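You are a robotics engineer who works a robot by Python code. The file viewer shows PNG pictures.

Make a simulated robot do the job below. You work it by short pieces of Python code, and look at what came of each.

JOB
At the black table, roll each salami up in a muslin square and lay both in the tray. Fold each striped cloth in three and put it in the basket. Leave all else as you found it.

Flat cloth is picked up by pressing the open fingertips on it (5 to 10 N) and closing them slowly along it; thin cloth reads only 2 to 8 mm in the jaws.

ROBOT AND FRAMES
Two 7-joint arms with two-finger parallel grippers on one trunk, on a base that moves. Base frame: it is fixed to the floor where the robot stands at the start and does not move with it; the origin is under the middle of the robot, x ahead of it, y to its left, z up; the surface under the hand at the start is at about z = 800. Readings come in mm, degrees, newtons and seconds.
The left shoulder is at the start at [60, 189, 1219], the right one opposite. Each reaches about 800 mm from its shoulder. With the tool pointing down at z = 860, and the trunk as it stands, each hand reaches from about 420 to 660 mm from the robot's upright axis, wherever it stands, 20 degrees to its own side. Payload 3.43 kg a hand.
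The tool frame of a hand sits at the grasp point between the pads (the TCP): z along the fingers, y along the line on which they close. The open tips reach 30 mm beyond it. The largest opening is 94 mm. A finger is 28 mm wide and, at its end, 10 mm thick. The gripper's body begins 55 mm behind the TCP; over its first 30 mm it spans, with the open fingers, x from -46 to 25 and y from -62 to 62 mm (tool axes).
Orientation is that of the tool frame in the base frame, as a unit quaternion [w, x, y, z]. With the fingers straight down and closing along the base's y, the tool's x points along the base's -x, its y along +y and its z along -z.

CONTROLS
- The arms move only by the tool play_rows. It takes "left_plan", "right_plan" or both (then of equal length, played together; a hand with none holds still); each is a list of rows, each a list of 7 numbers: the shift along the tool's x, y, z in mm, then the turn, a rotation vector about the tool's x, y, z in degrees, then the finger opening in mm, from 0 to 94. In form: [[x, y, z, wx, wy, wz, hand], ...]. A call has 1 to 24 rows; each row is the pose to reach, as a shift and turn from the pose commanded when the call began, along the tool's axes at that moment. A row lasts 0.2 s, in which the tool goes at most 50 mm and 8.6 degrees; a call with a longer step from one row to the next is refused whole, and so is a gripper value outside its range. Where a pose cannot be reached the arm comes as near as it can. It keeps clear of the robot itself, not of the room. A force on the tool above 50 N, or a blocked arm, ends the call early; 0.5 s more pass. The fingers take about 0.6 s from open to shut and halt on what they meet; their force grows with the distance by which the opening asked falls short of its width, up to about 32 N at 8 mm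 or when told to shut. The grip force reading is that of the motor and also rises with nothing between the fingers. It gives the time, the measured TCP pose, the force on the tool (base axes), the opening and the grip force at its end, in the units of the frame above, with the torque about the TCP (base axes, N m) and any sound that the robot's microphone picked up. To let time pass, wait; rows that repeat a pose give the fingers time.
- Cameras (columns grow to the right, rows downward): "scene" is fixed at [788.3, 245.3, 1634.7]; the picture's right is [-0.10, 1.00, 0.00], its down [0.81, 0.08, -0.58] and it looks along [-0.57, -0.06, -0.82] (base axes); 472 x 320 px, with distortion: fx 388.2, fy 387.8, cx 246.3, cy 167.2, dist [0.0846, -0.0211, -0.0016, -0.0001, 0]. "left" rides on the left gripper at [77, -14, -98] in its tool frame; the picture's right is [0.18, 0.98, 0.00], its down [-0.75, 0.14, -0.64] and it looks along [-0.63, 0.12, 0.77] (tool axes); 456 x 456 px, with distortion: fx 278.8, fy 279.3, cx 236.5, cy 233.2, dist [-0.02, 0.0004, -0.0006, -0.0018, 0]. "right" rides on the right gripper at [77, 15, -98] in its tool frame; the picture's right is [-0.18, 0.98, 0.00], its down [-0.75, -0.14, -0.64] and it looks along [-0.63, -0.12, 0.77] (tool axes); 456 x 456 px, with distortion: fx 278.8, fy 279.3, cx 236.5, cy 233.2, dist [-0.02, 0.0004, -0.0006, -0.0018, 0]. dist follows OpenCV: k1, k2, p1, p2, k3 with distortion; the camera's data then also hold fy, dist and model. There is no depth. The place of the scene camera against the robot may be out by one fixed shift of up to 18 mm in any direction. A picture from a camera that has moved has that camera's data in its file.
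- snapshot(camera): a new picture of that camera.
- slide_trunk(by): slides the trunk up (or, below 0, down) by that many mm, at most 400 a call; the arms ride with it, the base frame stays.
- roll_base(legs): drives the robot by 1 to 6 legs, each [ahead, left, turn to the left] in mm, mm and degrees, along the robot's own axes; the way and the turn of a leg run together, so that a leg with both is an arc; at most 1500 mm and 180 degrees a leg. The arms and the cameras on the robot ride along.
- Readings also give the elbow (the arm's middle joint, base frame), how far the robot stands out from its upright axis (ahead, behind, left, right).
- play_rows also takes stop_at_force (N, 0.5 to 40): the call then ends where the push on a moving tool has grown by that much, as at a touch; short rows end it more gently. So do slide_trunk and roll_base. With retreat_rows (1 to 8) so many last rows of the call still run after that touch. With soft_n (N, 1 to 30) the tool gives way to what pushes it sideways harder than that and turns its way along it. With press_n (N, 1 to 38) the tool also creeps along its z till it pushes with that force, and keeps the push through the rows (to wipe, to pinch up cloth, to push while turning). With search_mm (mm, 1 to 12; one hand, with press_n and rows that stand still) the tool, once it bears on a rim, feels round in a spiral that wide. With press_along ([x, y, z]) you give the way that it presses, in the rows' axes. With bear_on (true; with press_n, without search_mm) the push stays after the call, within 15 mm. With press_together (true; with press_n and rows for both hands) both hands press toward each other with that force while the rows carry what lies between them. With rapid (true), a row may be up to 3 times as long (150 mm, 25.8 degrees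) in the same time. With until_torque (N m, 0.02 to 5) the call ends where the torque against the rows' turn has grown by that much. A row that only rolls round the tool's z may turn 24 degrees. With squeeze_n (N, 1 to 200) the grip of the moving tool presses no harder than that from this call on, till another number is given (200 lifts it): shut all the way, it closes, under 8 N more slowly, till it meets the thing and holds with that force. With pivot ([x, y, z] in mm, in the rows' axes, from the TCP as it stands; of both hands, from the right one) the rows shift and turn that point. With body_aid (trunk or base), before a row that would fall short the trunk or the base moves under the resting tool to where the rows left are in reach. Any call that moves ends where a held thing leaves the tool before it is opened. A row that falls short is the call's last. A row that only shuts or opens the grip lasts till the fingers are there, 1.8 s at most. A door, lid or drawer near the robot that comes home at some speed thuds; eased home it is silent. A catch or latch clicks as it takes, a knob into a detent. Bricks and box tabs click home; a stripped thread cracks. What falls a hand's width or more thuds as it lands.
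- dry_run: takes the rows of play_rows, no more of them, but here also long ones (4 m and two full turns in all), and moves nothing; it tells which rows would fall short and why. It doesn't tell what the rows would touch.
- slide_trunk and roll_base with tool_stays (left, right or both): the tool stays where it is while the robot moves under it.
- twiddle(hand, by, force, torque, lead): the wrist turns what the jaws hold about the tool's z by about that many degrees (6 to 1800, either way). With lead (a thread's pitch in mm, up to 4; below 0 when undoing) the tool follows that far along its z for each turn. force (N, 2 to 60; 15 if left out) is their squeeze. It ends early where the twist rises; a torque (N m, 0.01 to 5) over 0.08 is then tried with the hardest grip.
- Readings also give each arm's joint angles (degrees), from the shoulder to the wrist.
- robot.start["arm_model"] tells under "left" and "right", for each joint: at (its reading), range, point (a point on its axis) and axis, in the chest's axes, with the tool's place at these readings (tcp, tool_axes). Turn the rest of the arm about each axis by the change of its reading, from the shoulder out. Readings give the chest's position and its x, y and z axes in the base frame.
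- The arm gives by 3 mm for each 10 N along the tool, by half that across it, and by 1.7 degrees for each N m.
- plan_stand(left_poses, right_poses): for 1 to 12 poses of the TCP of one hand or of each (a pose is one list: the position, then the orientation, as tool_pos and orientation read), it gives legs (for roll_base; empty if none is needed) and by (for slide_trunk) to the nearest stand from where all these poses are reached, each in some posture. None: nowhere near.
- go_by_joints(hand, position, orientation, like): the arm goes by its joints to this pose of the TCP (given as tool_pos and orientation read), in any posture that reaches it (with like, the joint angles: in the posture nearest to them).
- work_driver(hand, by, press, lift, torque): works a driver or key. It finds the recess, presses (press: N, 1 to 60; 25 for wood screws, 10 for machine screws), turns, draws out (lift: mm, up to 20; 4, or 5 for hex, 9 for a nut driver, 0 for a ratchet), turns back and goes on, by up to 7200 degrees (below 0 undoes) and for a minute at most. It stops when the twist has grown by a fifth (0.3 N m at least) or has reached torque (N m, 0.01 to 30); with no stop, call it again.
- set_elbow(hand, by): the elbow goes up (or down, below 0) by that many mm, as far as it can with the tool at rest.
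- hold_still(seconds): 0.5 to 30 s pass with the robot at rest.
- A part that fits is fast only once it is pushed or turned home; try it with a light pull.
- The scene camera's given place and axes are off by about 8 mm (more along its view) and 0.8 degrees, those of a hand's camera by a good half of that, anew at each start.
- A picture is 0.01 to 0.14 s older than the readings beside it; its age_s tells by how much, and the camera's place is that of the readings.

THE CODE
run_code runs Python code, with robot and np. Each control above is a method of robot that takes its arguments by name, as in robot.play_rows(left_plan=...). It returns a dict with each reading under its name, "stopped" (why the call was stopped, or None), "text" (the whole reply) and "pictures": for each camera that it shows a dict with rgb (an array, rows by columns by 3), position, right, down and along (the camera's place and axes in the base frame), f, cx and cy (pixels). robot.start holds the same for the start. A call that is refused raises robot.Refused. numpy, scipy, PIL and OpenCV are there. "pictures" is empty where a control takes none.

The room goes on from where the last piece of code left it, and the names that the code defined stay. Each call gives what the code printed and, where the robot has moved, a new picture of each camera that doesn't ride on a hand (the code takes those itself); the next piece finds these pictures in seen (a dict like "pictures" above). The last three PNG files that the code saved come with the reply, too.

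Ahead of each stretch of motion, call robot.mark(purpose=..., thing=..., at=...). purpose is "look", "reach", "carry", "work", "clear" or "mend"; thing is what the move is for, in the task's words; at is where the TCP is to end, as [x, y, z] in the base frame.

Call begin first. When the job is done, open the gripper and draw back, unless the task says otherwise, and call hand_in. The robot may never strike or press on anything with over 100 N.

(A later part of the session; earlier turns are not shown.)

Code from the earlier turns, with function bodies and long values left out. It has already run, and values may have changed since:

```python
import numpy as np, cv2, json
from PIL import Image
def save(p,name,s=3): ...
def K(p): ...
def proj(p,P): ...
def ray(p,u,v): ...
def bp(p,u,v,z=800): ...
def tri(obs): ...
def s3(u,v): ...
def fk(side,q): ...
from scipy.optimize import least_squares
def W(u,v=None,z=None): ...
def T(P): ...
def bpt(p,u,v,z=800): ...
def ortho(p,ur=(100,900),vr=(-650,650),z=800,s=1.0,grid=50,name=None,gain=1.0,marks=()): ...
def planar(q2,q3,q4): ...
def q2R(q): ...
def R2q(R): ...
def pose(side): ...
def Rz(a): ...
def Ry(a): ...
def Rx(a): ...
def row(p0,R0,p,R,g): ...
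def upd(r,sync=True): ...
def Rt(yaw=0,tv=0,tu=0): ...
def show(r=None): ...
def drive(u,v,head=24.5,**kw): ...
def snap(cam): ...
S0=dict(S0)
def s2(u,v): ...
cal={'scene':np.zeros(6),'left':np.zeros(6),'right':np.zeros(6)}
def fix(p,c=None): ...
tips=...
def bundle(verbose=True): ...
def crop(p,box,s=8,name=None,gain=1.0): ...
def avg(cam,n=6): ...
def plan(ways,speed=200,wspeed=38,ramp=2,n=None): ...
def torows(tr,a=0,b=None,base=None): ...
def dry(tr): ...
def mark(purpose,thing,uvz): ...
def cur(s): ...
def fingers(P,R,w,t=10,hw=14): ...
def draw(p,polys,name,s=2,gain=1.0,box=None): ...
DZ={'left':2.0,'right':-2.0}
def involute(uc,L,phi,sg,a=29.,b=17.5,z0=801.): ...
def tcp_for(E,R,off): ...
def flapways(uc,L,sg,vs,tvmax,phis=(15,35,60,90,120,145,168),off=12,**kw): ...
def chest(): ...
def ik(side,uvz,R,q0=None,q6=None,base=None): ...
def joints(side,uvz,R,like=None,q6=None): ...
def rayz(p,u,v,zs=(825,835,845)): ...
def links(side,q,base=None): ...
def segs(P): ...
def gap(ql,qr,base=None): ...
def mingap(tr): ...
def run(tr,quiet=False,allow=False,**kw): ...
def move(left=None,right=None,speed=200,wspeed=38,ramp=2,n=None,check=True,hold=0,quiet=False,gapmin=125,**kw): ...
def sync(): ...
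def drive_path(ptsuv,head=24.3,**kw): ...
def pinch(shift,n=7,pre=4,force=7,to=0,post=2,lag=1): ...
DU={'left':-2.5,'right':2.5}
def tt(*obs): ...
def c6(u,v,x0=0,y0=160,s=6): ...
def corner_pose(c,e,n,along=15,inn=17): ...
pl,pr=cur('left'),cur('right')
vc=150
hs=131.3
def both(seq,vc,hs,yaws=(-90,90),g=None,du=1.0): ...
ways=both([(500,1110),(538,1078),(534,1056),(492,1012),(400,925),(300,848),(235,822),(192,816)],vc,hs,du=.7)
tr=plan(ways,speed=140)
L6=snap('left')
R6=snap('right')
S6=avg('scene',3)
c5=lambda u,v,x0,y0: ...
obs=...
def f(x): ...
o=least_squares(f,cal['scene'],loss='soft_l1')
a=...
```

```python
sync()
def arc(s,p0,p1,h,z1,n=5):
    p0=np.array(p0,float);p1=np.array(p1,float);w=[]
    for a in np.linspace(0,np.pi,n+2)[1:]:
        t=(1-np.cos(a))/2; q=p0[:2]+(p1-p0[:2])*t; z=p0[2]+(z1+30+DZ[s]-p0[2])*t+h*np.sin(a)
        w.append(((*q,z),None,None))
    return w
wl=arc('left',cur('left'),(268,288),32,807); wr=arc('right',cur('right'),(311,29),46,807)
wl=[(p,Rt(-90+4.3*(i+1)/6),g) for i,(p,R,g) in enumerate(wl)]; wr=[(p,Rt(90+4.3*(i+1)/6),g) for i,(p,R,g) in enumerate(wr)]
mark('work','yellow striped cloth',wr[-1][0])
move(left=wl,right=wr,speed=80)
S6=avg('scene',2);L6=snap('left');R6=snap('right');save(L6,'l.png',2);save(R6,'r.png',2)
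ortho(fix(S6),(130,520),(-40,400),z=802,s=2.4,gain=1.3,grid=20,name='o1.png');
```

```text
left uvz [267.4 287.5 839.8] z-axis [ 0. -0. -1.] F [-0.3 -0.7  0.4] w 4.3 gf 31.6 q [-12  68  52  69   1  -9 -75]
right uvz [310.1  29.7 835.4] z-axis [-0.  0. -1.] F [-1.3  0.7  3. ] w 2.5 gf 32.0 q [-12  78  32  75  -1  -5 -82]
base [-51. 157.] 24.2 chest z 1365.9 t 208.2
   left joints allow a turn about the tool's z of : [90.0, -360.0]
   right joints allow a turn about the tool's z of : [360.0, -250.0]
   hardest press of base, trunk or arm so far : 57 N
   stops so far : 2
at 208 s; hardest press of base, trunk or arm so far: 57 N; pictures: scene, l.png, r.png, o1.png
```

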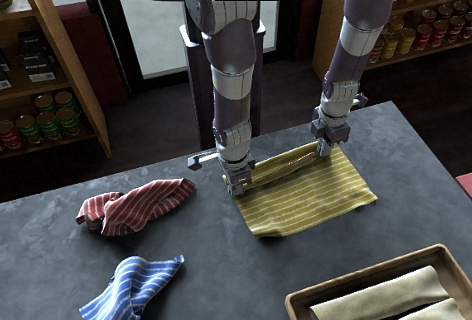

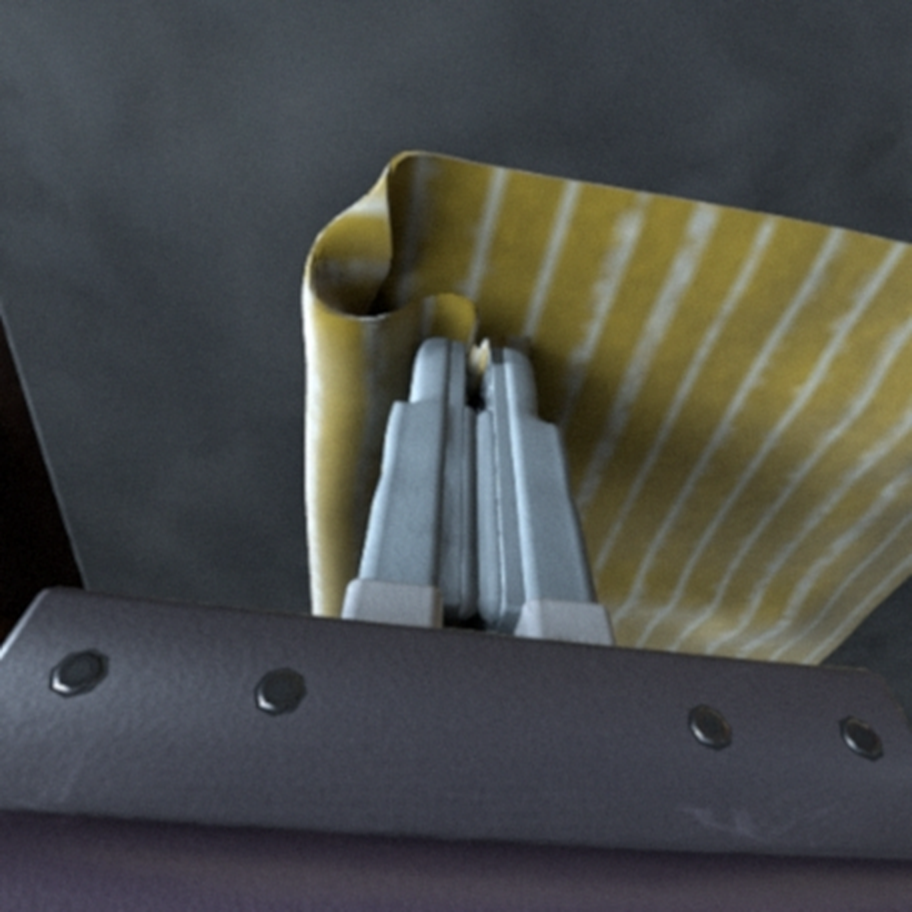

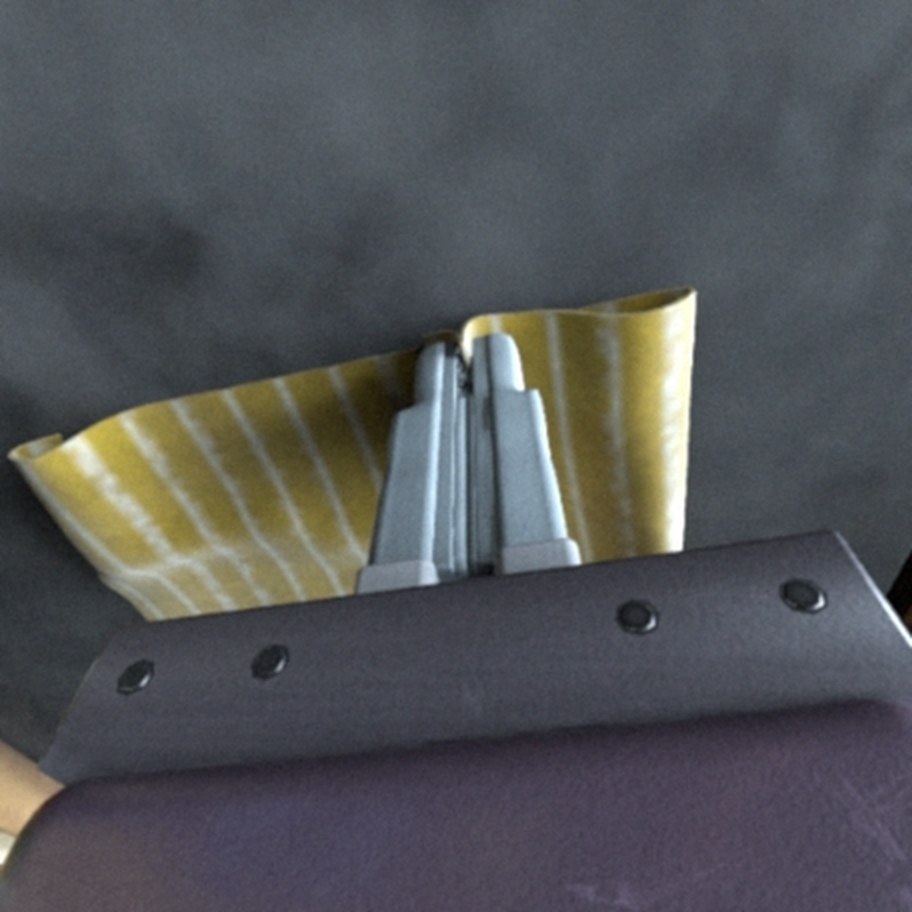

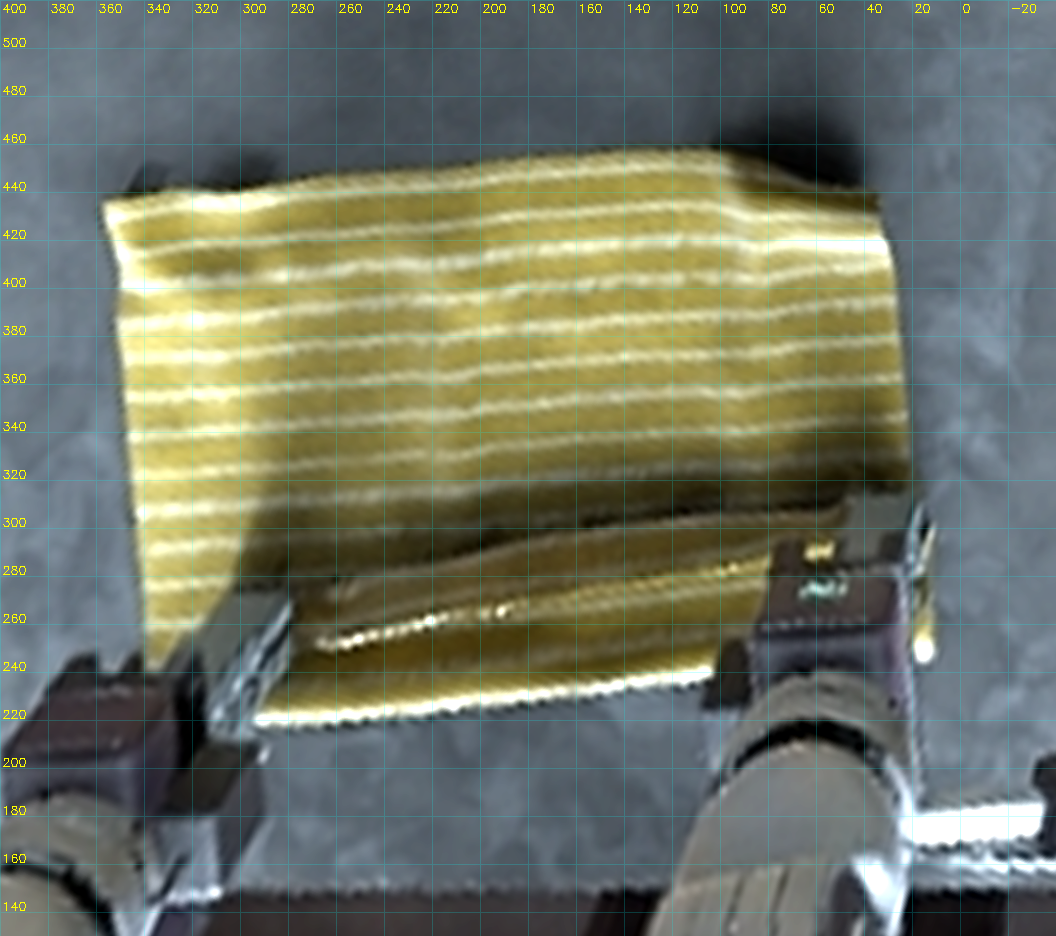

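```python
pl,pr=cur('left'),cur('right'); d=np.array([0.997,0.075,0])
mark('clear','yellow striped cloth',(400,50,900))
move(left=[(pl+d*24+(0,3,0),None,52),(pl+d*34+(0,6,4),None,56),(pl+d*50+(0,8,30),None,50),((385,312,905),None,42)],
     right=[(pr+d*22+(0,0,2),None,48),(pr+d*30+(0,0,6),None,52),(pr+d*45+(0,0,30),None,50),((410,62,900),None,42)],speed=70,ramp=1)
S6=avg('scene',2);L6=snap('left');R6=snap('right');save(L6,'l.png',2);save(R6,'r.png',2)
ortho(fix(S6),(130,520),(-40,400),z=802,s=2.4,gain=1.3,grid=20,name='o1.png');
```

```text
left uvz [385.3 311.4 906. ] z-axis [ 0.  0. -1.] F [-0.4 -0.2  0.4] w 43.7 gf 0.1 q [ -5  78  10  87   0   5 -81]
right uvz [409.4  63.7 900. ] z-axis [ 0.  0. -1.] F [-0.6  0.3 -0.1] w 42.5 gf 0.0 q [-14  75  21  69   1  14 -81]
base [-51. 157.] 24.2 chest z 1371.5 t 211.1
   left joints allow a turn about the tool's z of : [100.0, -260.0]
   right joints allow a turn about the tool's z of : [250.0, -90.0]
   hardest press of base, trunk or arm so far : 57 N
   stops so far : 2
at 211 s; hardest press of base, trunk or arm so far: 57 N; pictures: scene, l.png, r.png, o1.png
```

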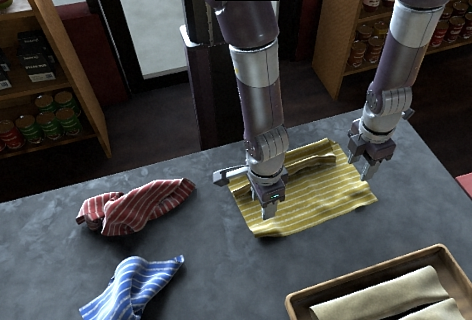

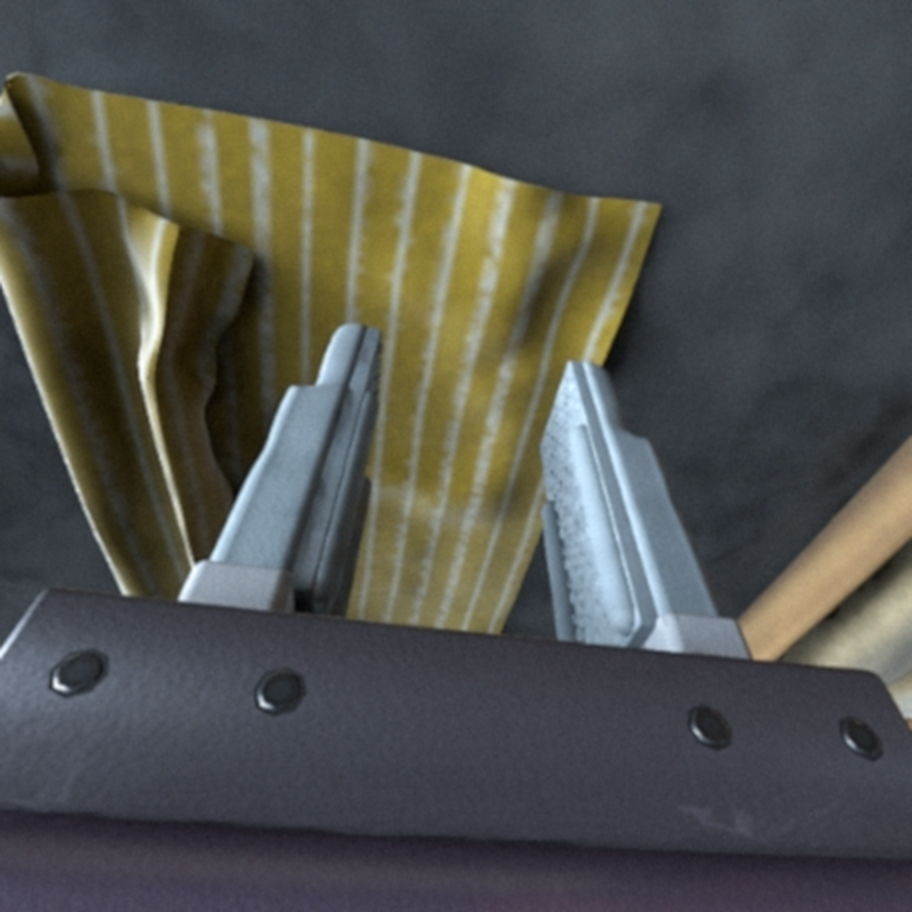

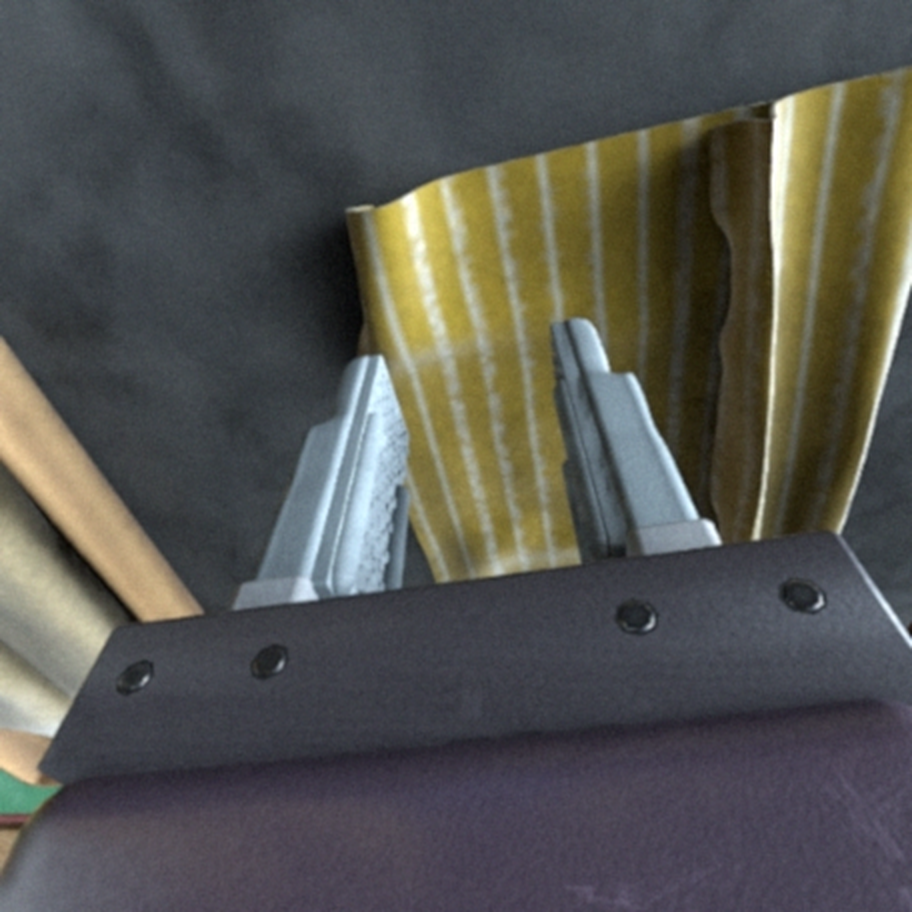

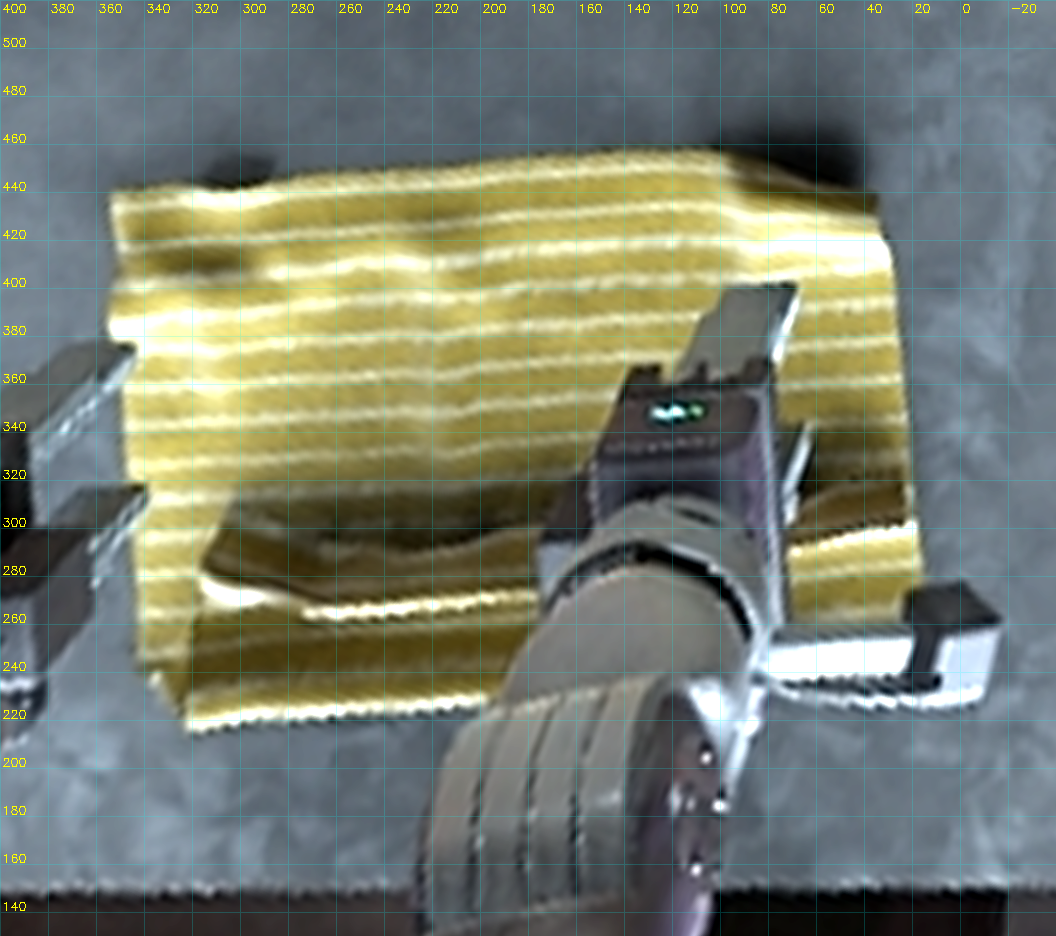

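```python
a=[ortho(fix(p),(200,350),(0,370),z=818,s=3,gain=1.5,grid=20) for p in (S6,L6,R6)]
Image.fromarray(np.vstack(a)).save('o1.png')
crop(L6,(0,20,160,200),6,'a.png',1.8)
```

```text
at 211 s; hardest press of base, trunk or arm so far: 57 N; pictures: o1.png, a.png
```

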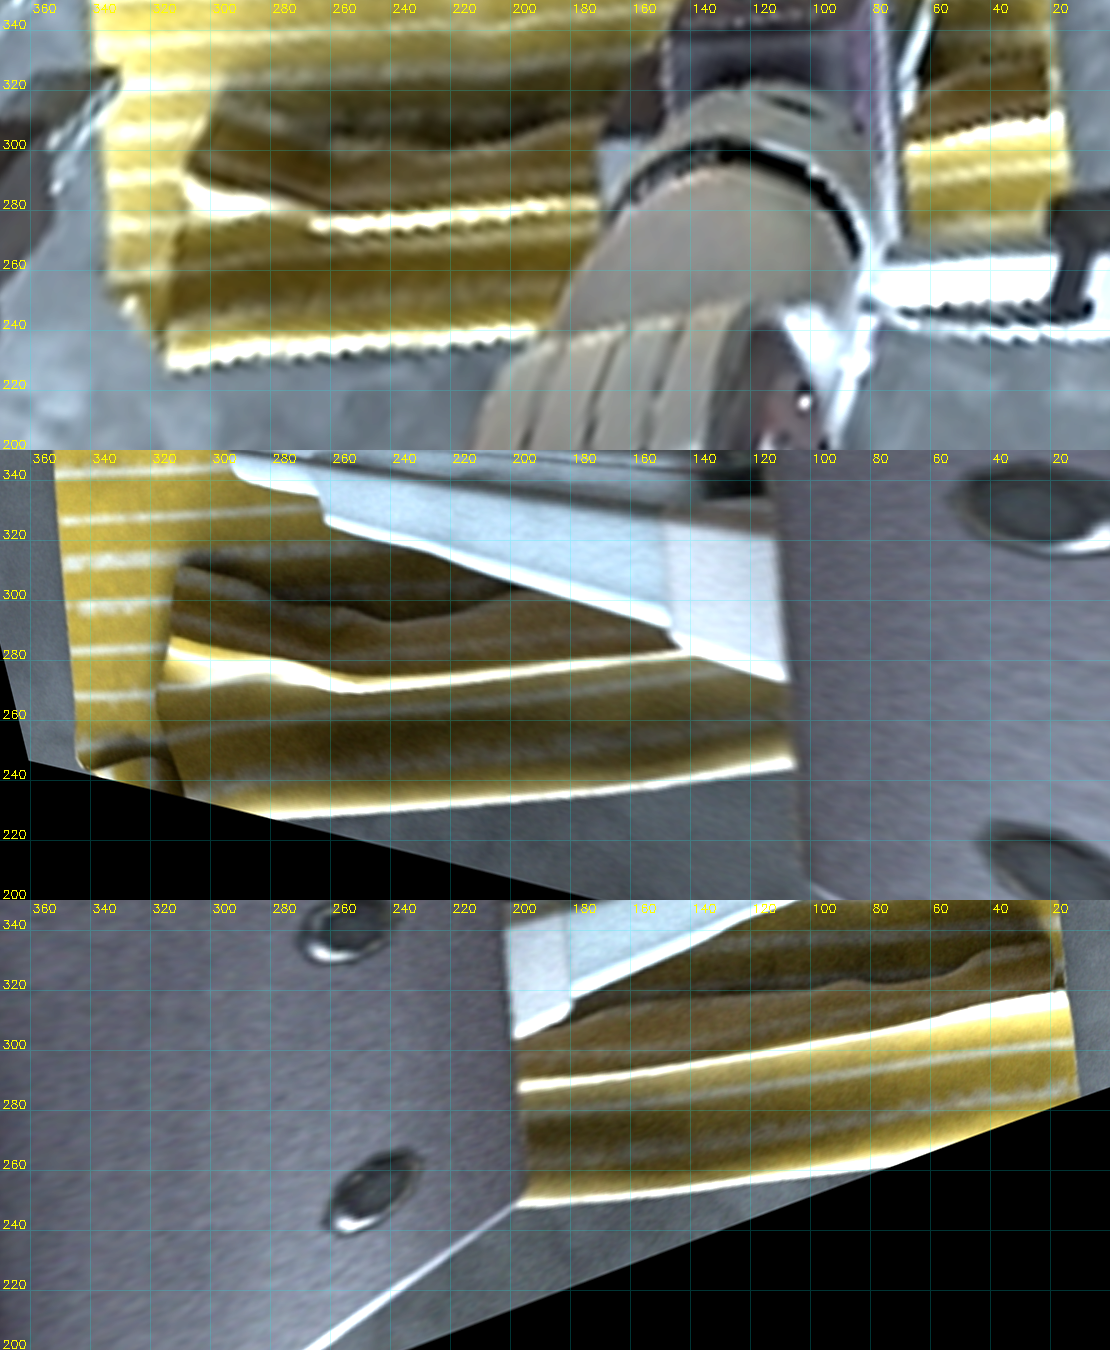

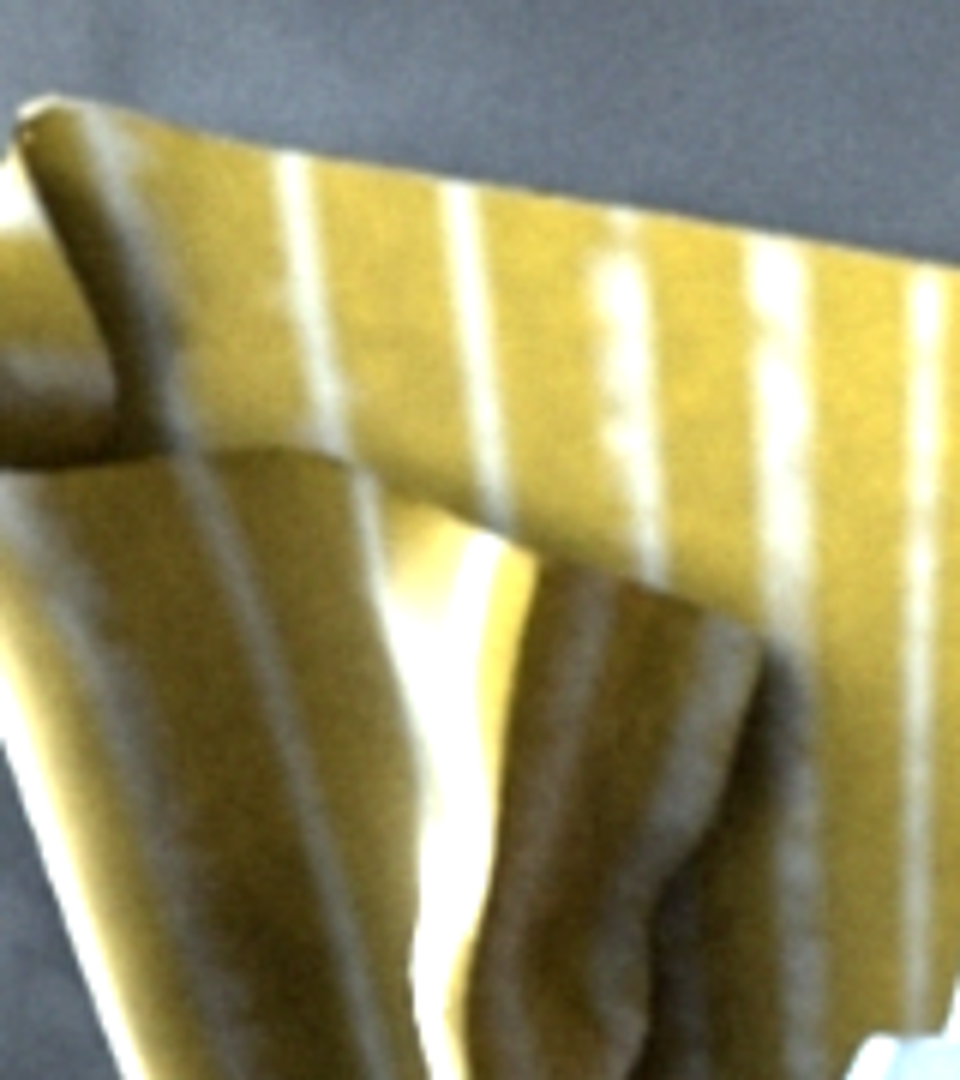

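```python
mark('mend','yellow striped cloth',(305,85,836))
move(left=[((300,262,880),Rt(-86),40),((276,248,858),None,40),((276,248,839),None,40)],right=[((325,80,876),Rt(98),40),((307,82,854),None,40),((307,82,835),None,40)],speed=130,quiet=True)
move(left=[(None,None,0)],right=[(None,None,0)],n=5,ramp=0,hold=2,check=False)
L6=snap('left');R6=snap('right');save(L6,'l.png',2);save(R6,'r.png',2)
```

```text
left uvz [275.8 248.4 840. ] z-axis [ 0. -0. -1.] F [-0.1 -0.1  0.6] w 2.5 gf 23.4 q [-20  81  24  86   0 -12 -67]
right uvz [306.1  82.4 835.2] z-axis [ 0. -0. -1.] F [-0.4  0.7  0.1] w 2.5 gf 21.0 q [-22  80  28  75   1  -3 -78]
base [-51. 157.] 24.2 chest z 1367.9 t 216.5
   left_mean force : [-0.42, -0.07, 0.51]
   right_mean force : [-0.6, 0.29, 0.05]
   left joints allow a turn about the tool's z of : [100.0, -240.0]
   right joints allow a turn about the tool's z of : [360.0, -260.0]
   hardest press of base, trunk or arm so far : 57 N
   stops so far : 2
at 217 s; hardest press of base, trunk or arm so far: 57 N; pictures: scene, l.png, r.png
```

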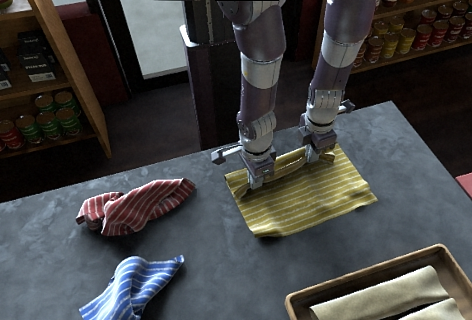

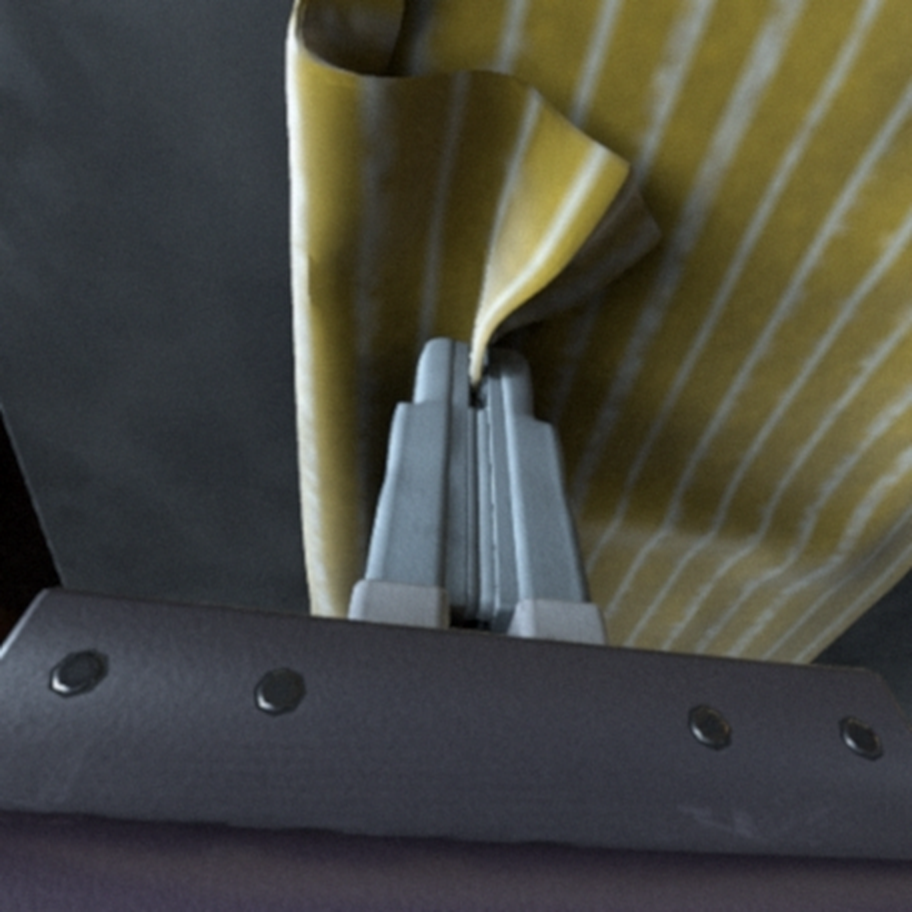

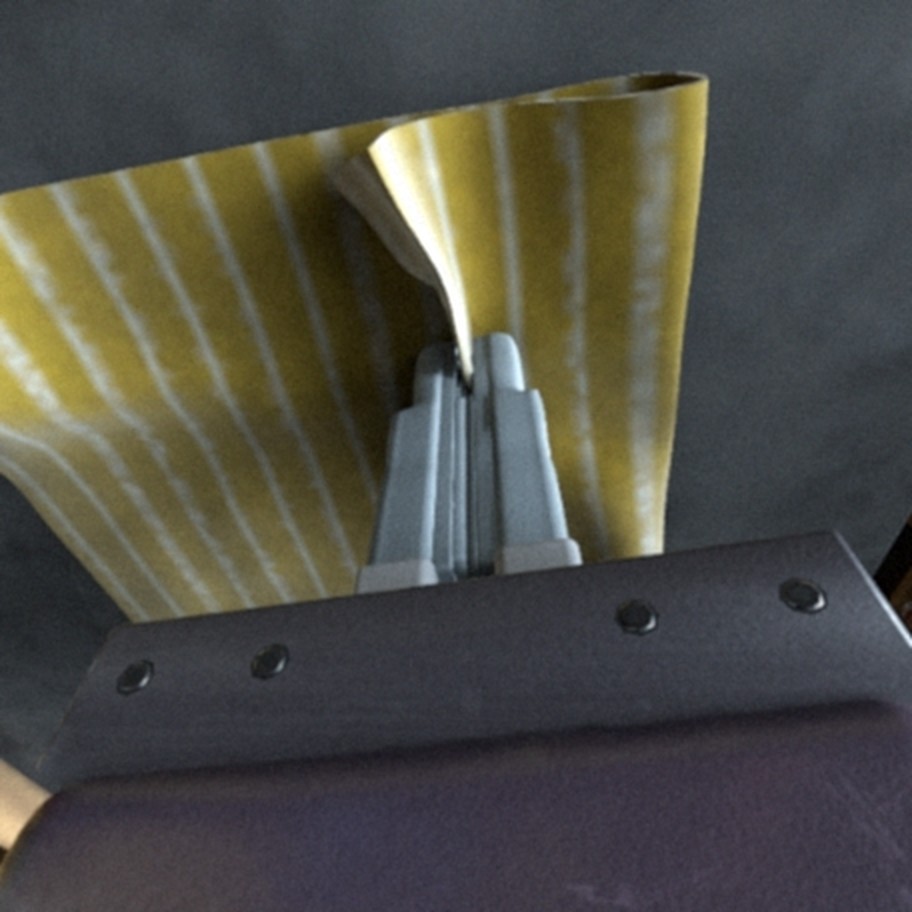

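```python
sync()
move(left=[((255,247,880),None,None),((268,248,935),None,None)],right=[((283,81,876),None,None),((296,82,931),None,None)],speed=90)
S6=avg('scene',2);L6=snap('left');R6=snap('right');save(L6,'l.png',2);crop(S6,(210,100,400,260),6,'a.png',1.3)
```

```text
left uvz [267.8 247.5 935. ] z-axis [ 0. -0. -1.] F [-0.7 -0.   0.3] w 2.5 gf 23.9 q [-20  62  27 104   0 -13 -66]
right uvz [296.2  82.7 931.3] z-axis [ 0.  0. -1.] F [-0.3  0.6  0. ] w 2.5 gf 20.7 q [-22  60  32  93   1  -5 -76]
base [-51. 157.] 24.2 chest z 1367.9 t 218.5
   left joints allow a turn about the tool's z of : [100.0, -240.0]
   right joints allow a turn about the tool's z of : [360.0, -260.0]
   hardest press of base, trunk or arm so far : 57 N
   stops so far : 2
at 219 s; hardest press of base, trunk or arm so far: 57 N; pictures: scene, l.png, a.png
```

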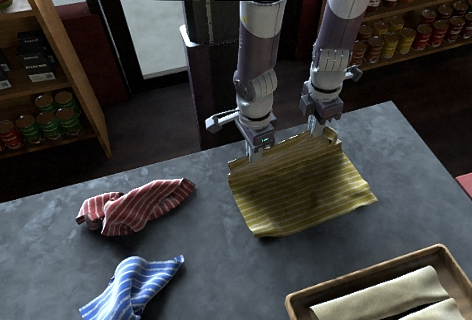

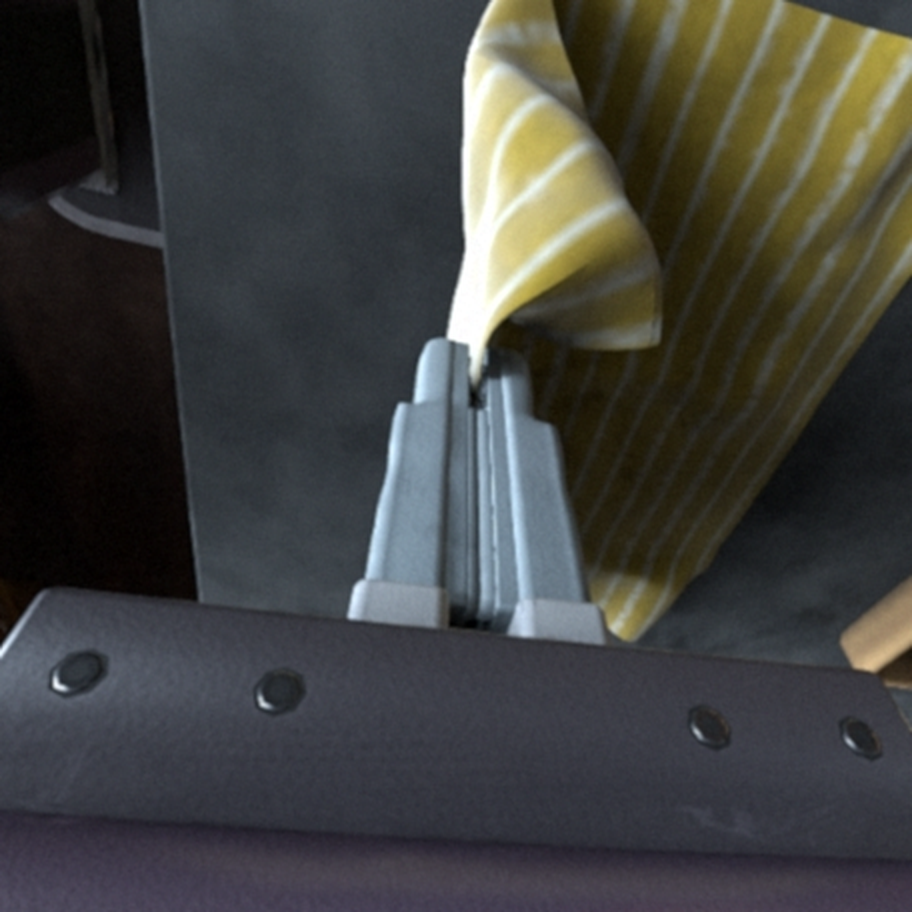

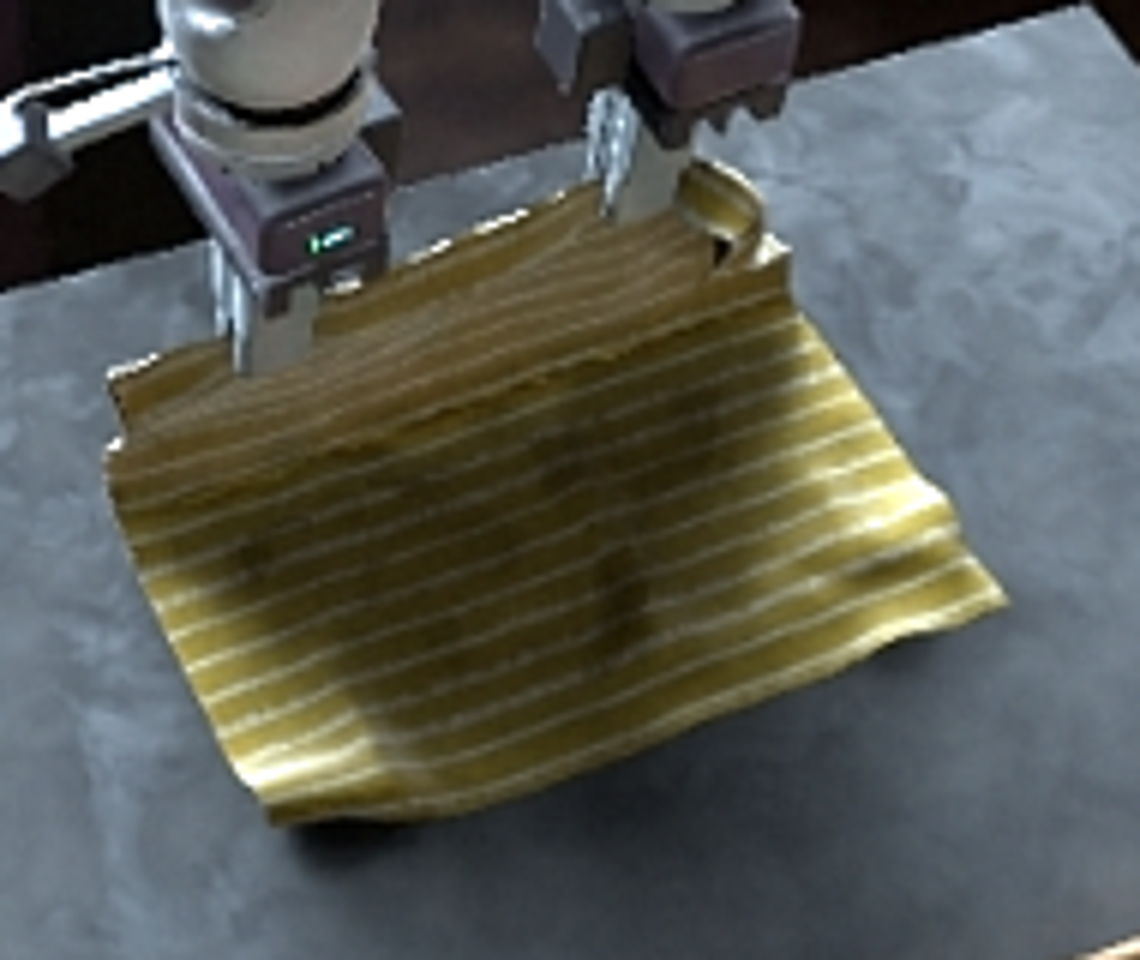

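```python
S6=avg('scene',10);L6=avg('left',4)
crop(S6,(295,112,365,172),15,'a.png',1.8);crop(L6,(200,0,360,200),6,'b.png',1.5)
```

```text
at 219 s; hardest press of base, trunk or arm so far: 57 N; pictures: a.png, b.png
```

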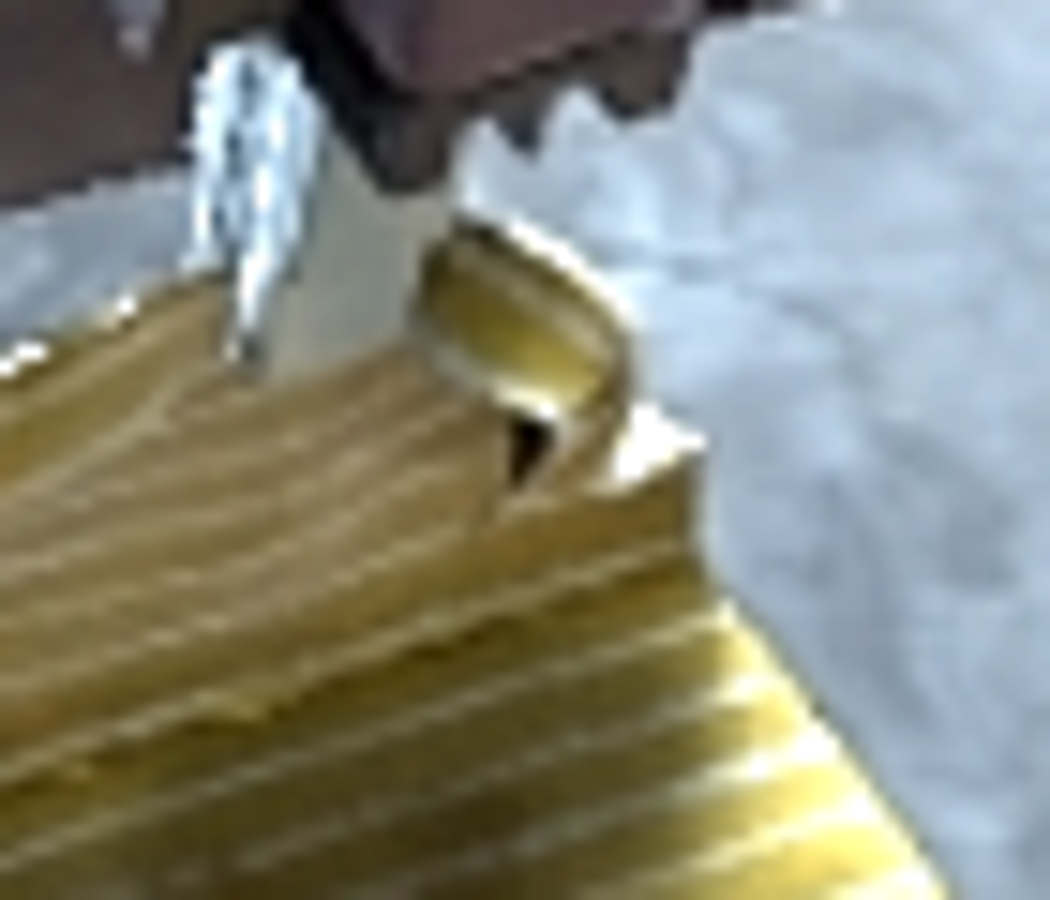

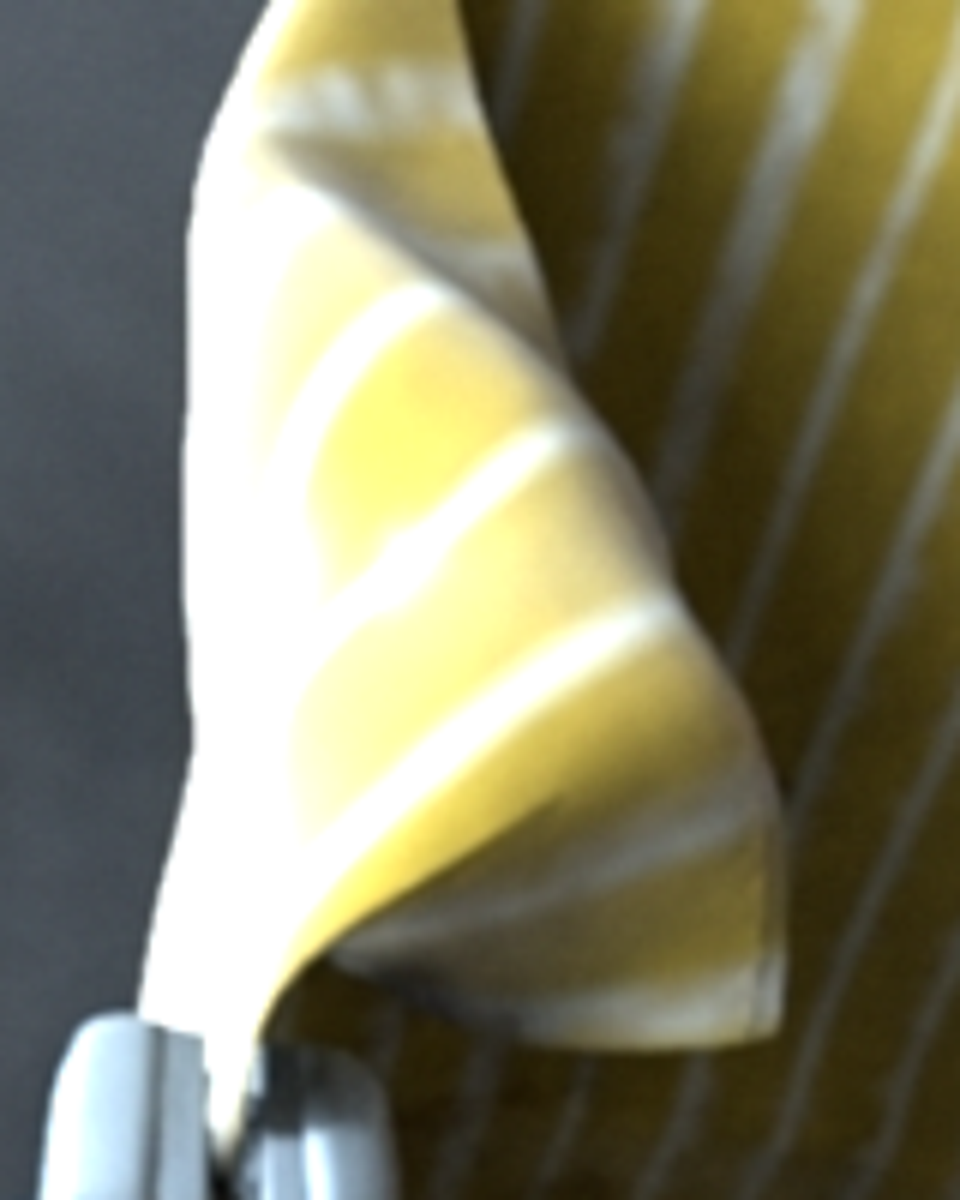

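```python
mark('mend','yellow striped cloth',(246,66,836))
sync()
def pair(seq,vc,hs,skew=0,yaws=(-90,90),g=None):
    return {s:[((w[0]+DU[s]*.6+sg*skew/2,vc+sg*(w[2] if len(w)>2 and w[2] else hs),w[1]+30+DZ[s]),Rt(y),(w[3] if len(w)>3 else g)) for w in seq] for s,sg,y in(('left',1,yaws[0]),('right',-1,yaws[1]))}
move(**pair([(370,1000),(470,1075),(540,1082)],160,83.3,skew=-7),speed=150,quiet=True)
move(**pair([(534,1058),(495,1015),(415,935),(325,855),(275,823),(243,809)],160,83.3,skew=-7),speed=140)
S6=avg('scene',3);L6=snap('left');R6=snap('right');save(L6,'l.png',2);save(R6,'r.png',2)
ortho(fix(S6),(130,560),(-40,400),z=802,s=2.4,gain=1.3,grid=20,name='o1.png');
```

```text
left uvz [238.8 243.4 840.4] z-axis [ 0.    0.01 -1.  ] F [-0.7  0.5  0.7] w 2.5 gf 23.4 q [-24  77  33  86   1 -16 -67]
right uvz [248.   76.  836.7] z-axis [-0.  0. -1.] F [-0.4  0.8  0.4] w 2.5 gf 21.3 q [-25  82  26  88  -1 -15 -65]
base [-51. 157.] 24.2 chest z 1368.6 t 226.3
   left joints allow a turn about the tool's z of : [100.0, -240.0]
   right joints allow a turn about the tool's z of : [230.0, -100.0]
   hardest press of base, trunk or arm so far : 57 N
   stops so far : 2
at 226 s; hardest press of base, trunk or arm so far: 57 N; pictures: scene, l.png, r.png, o1.png
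```

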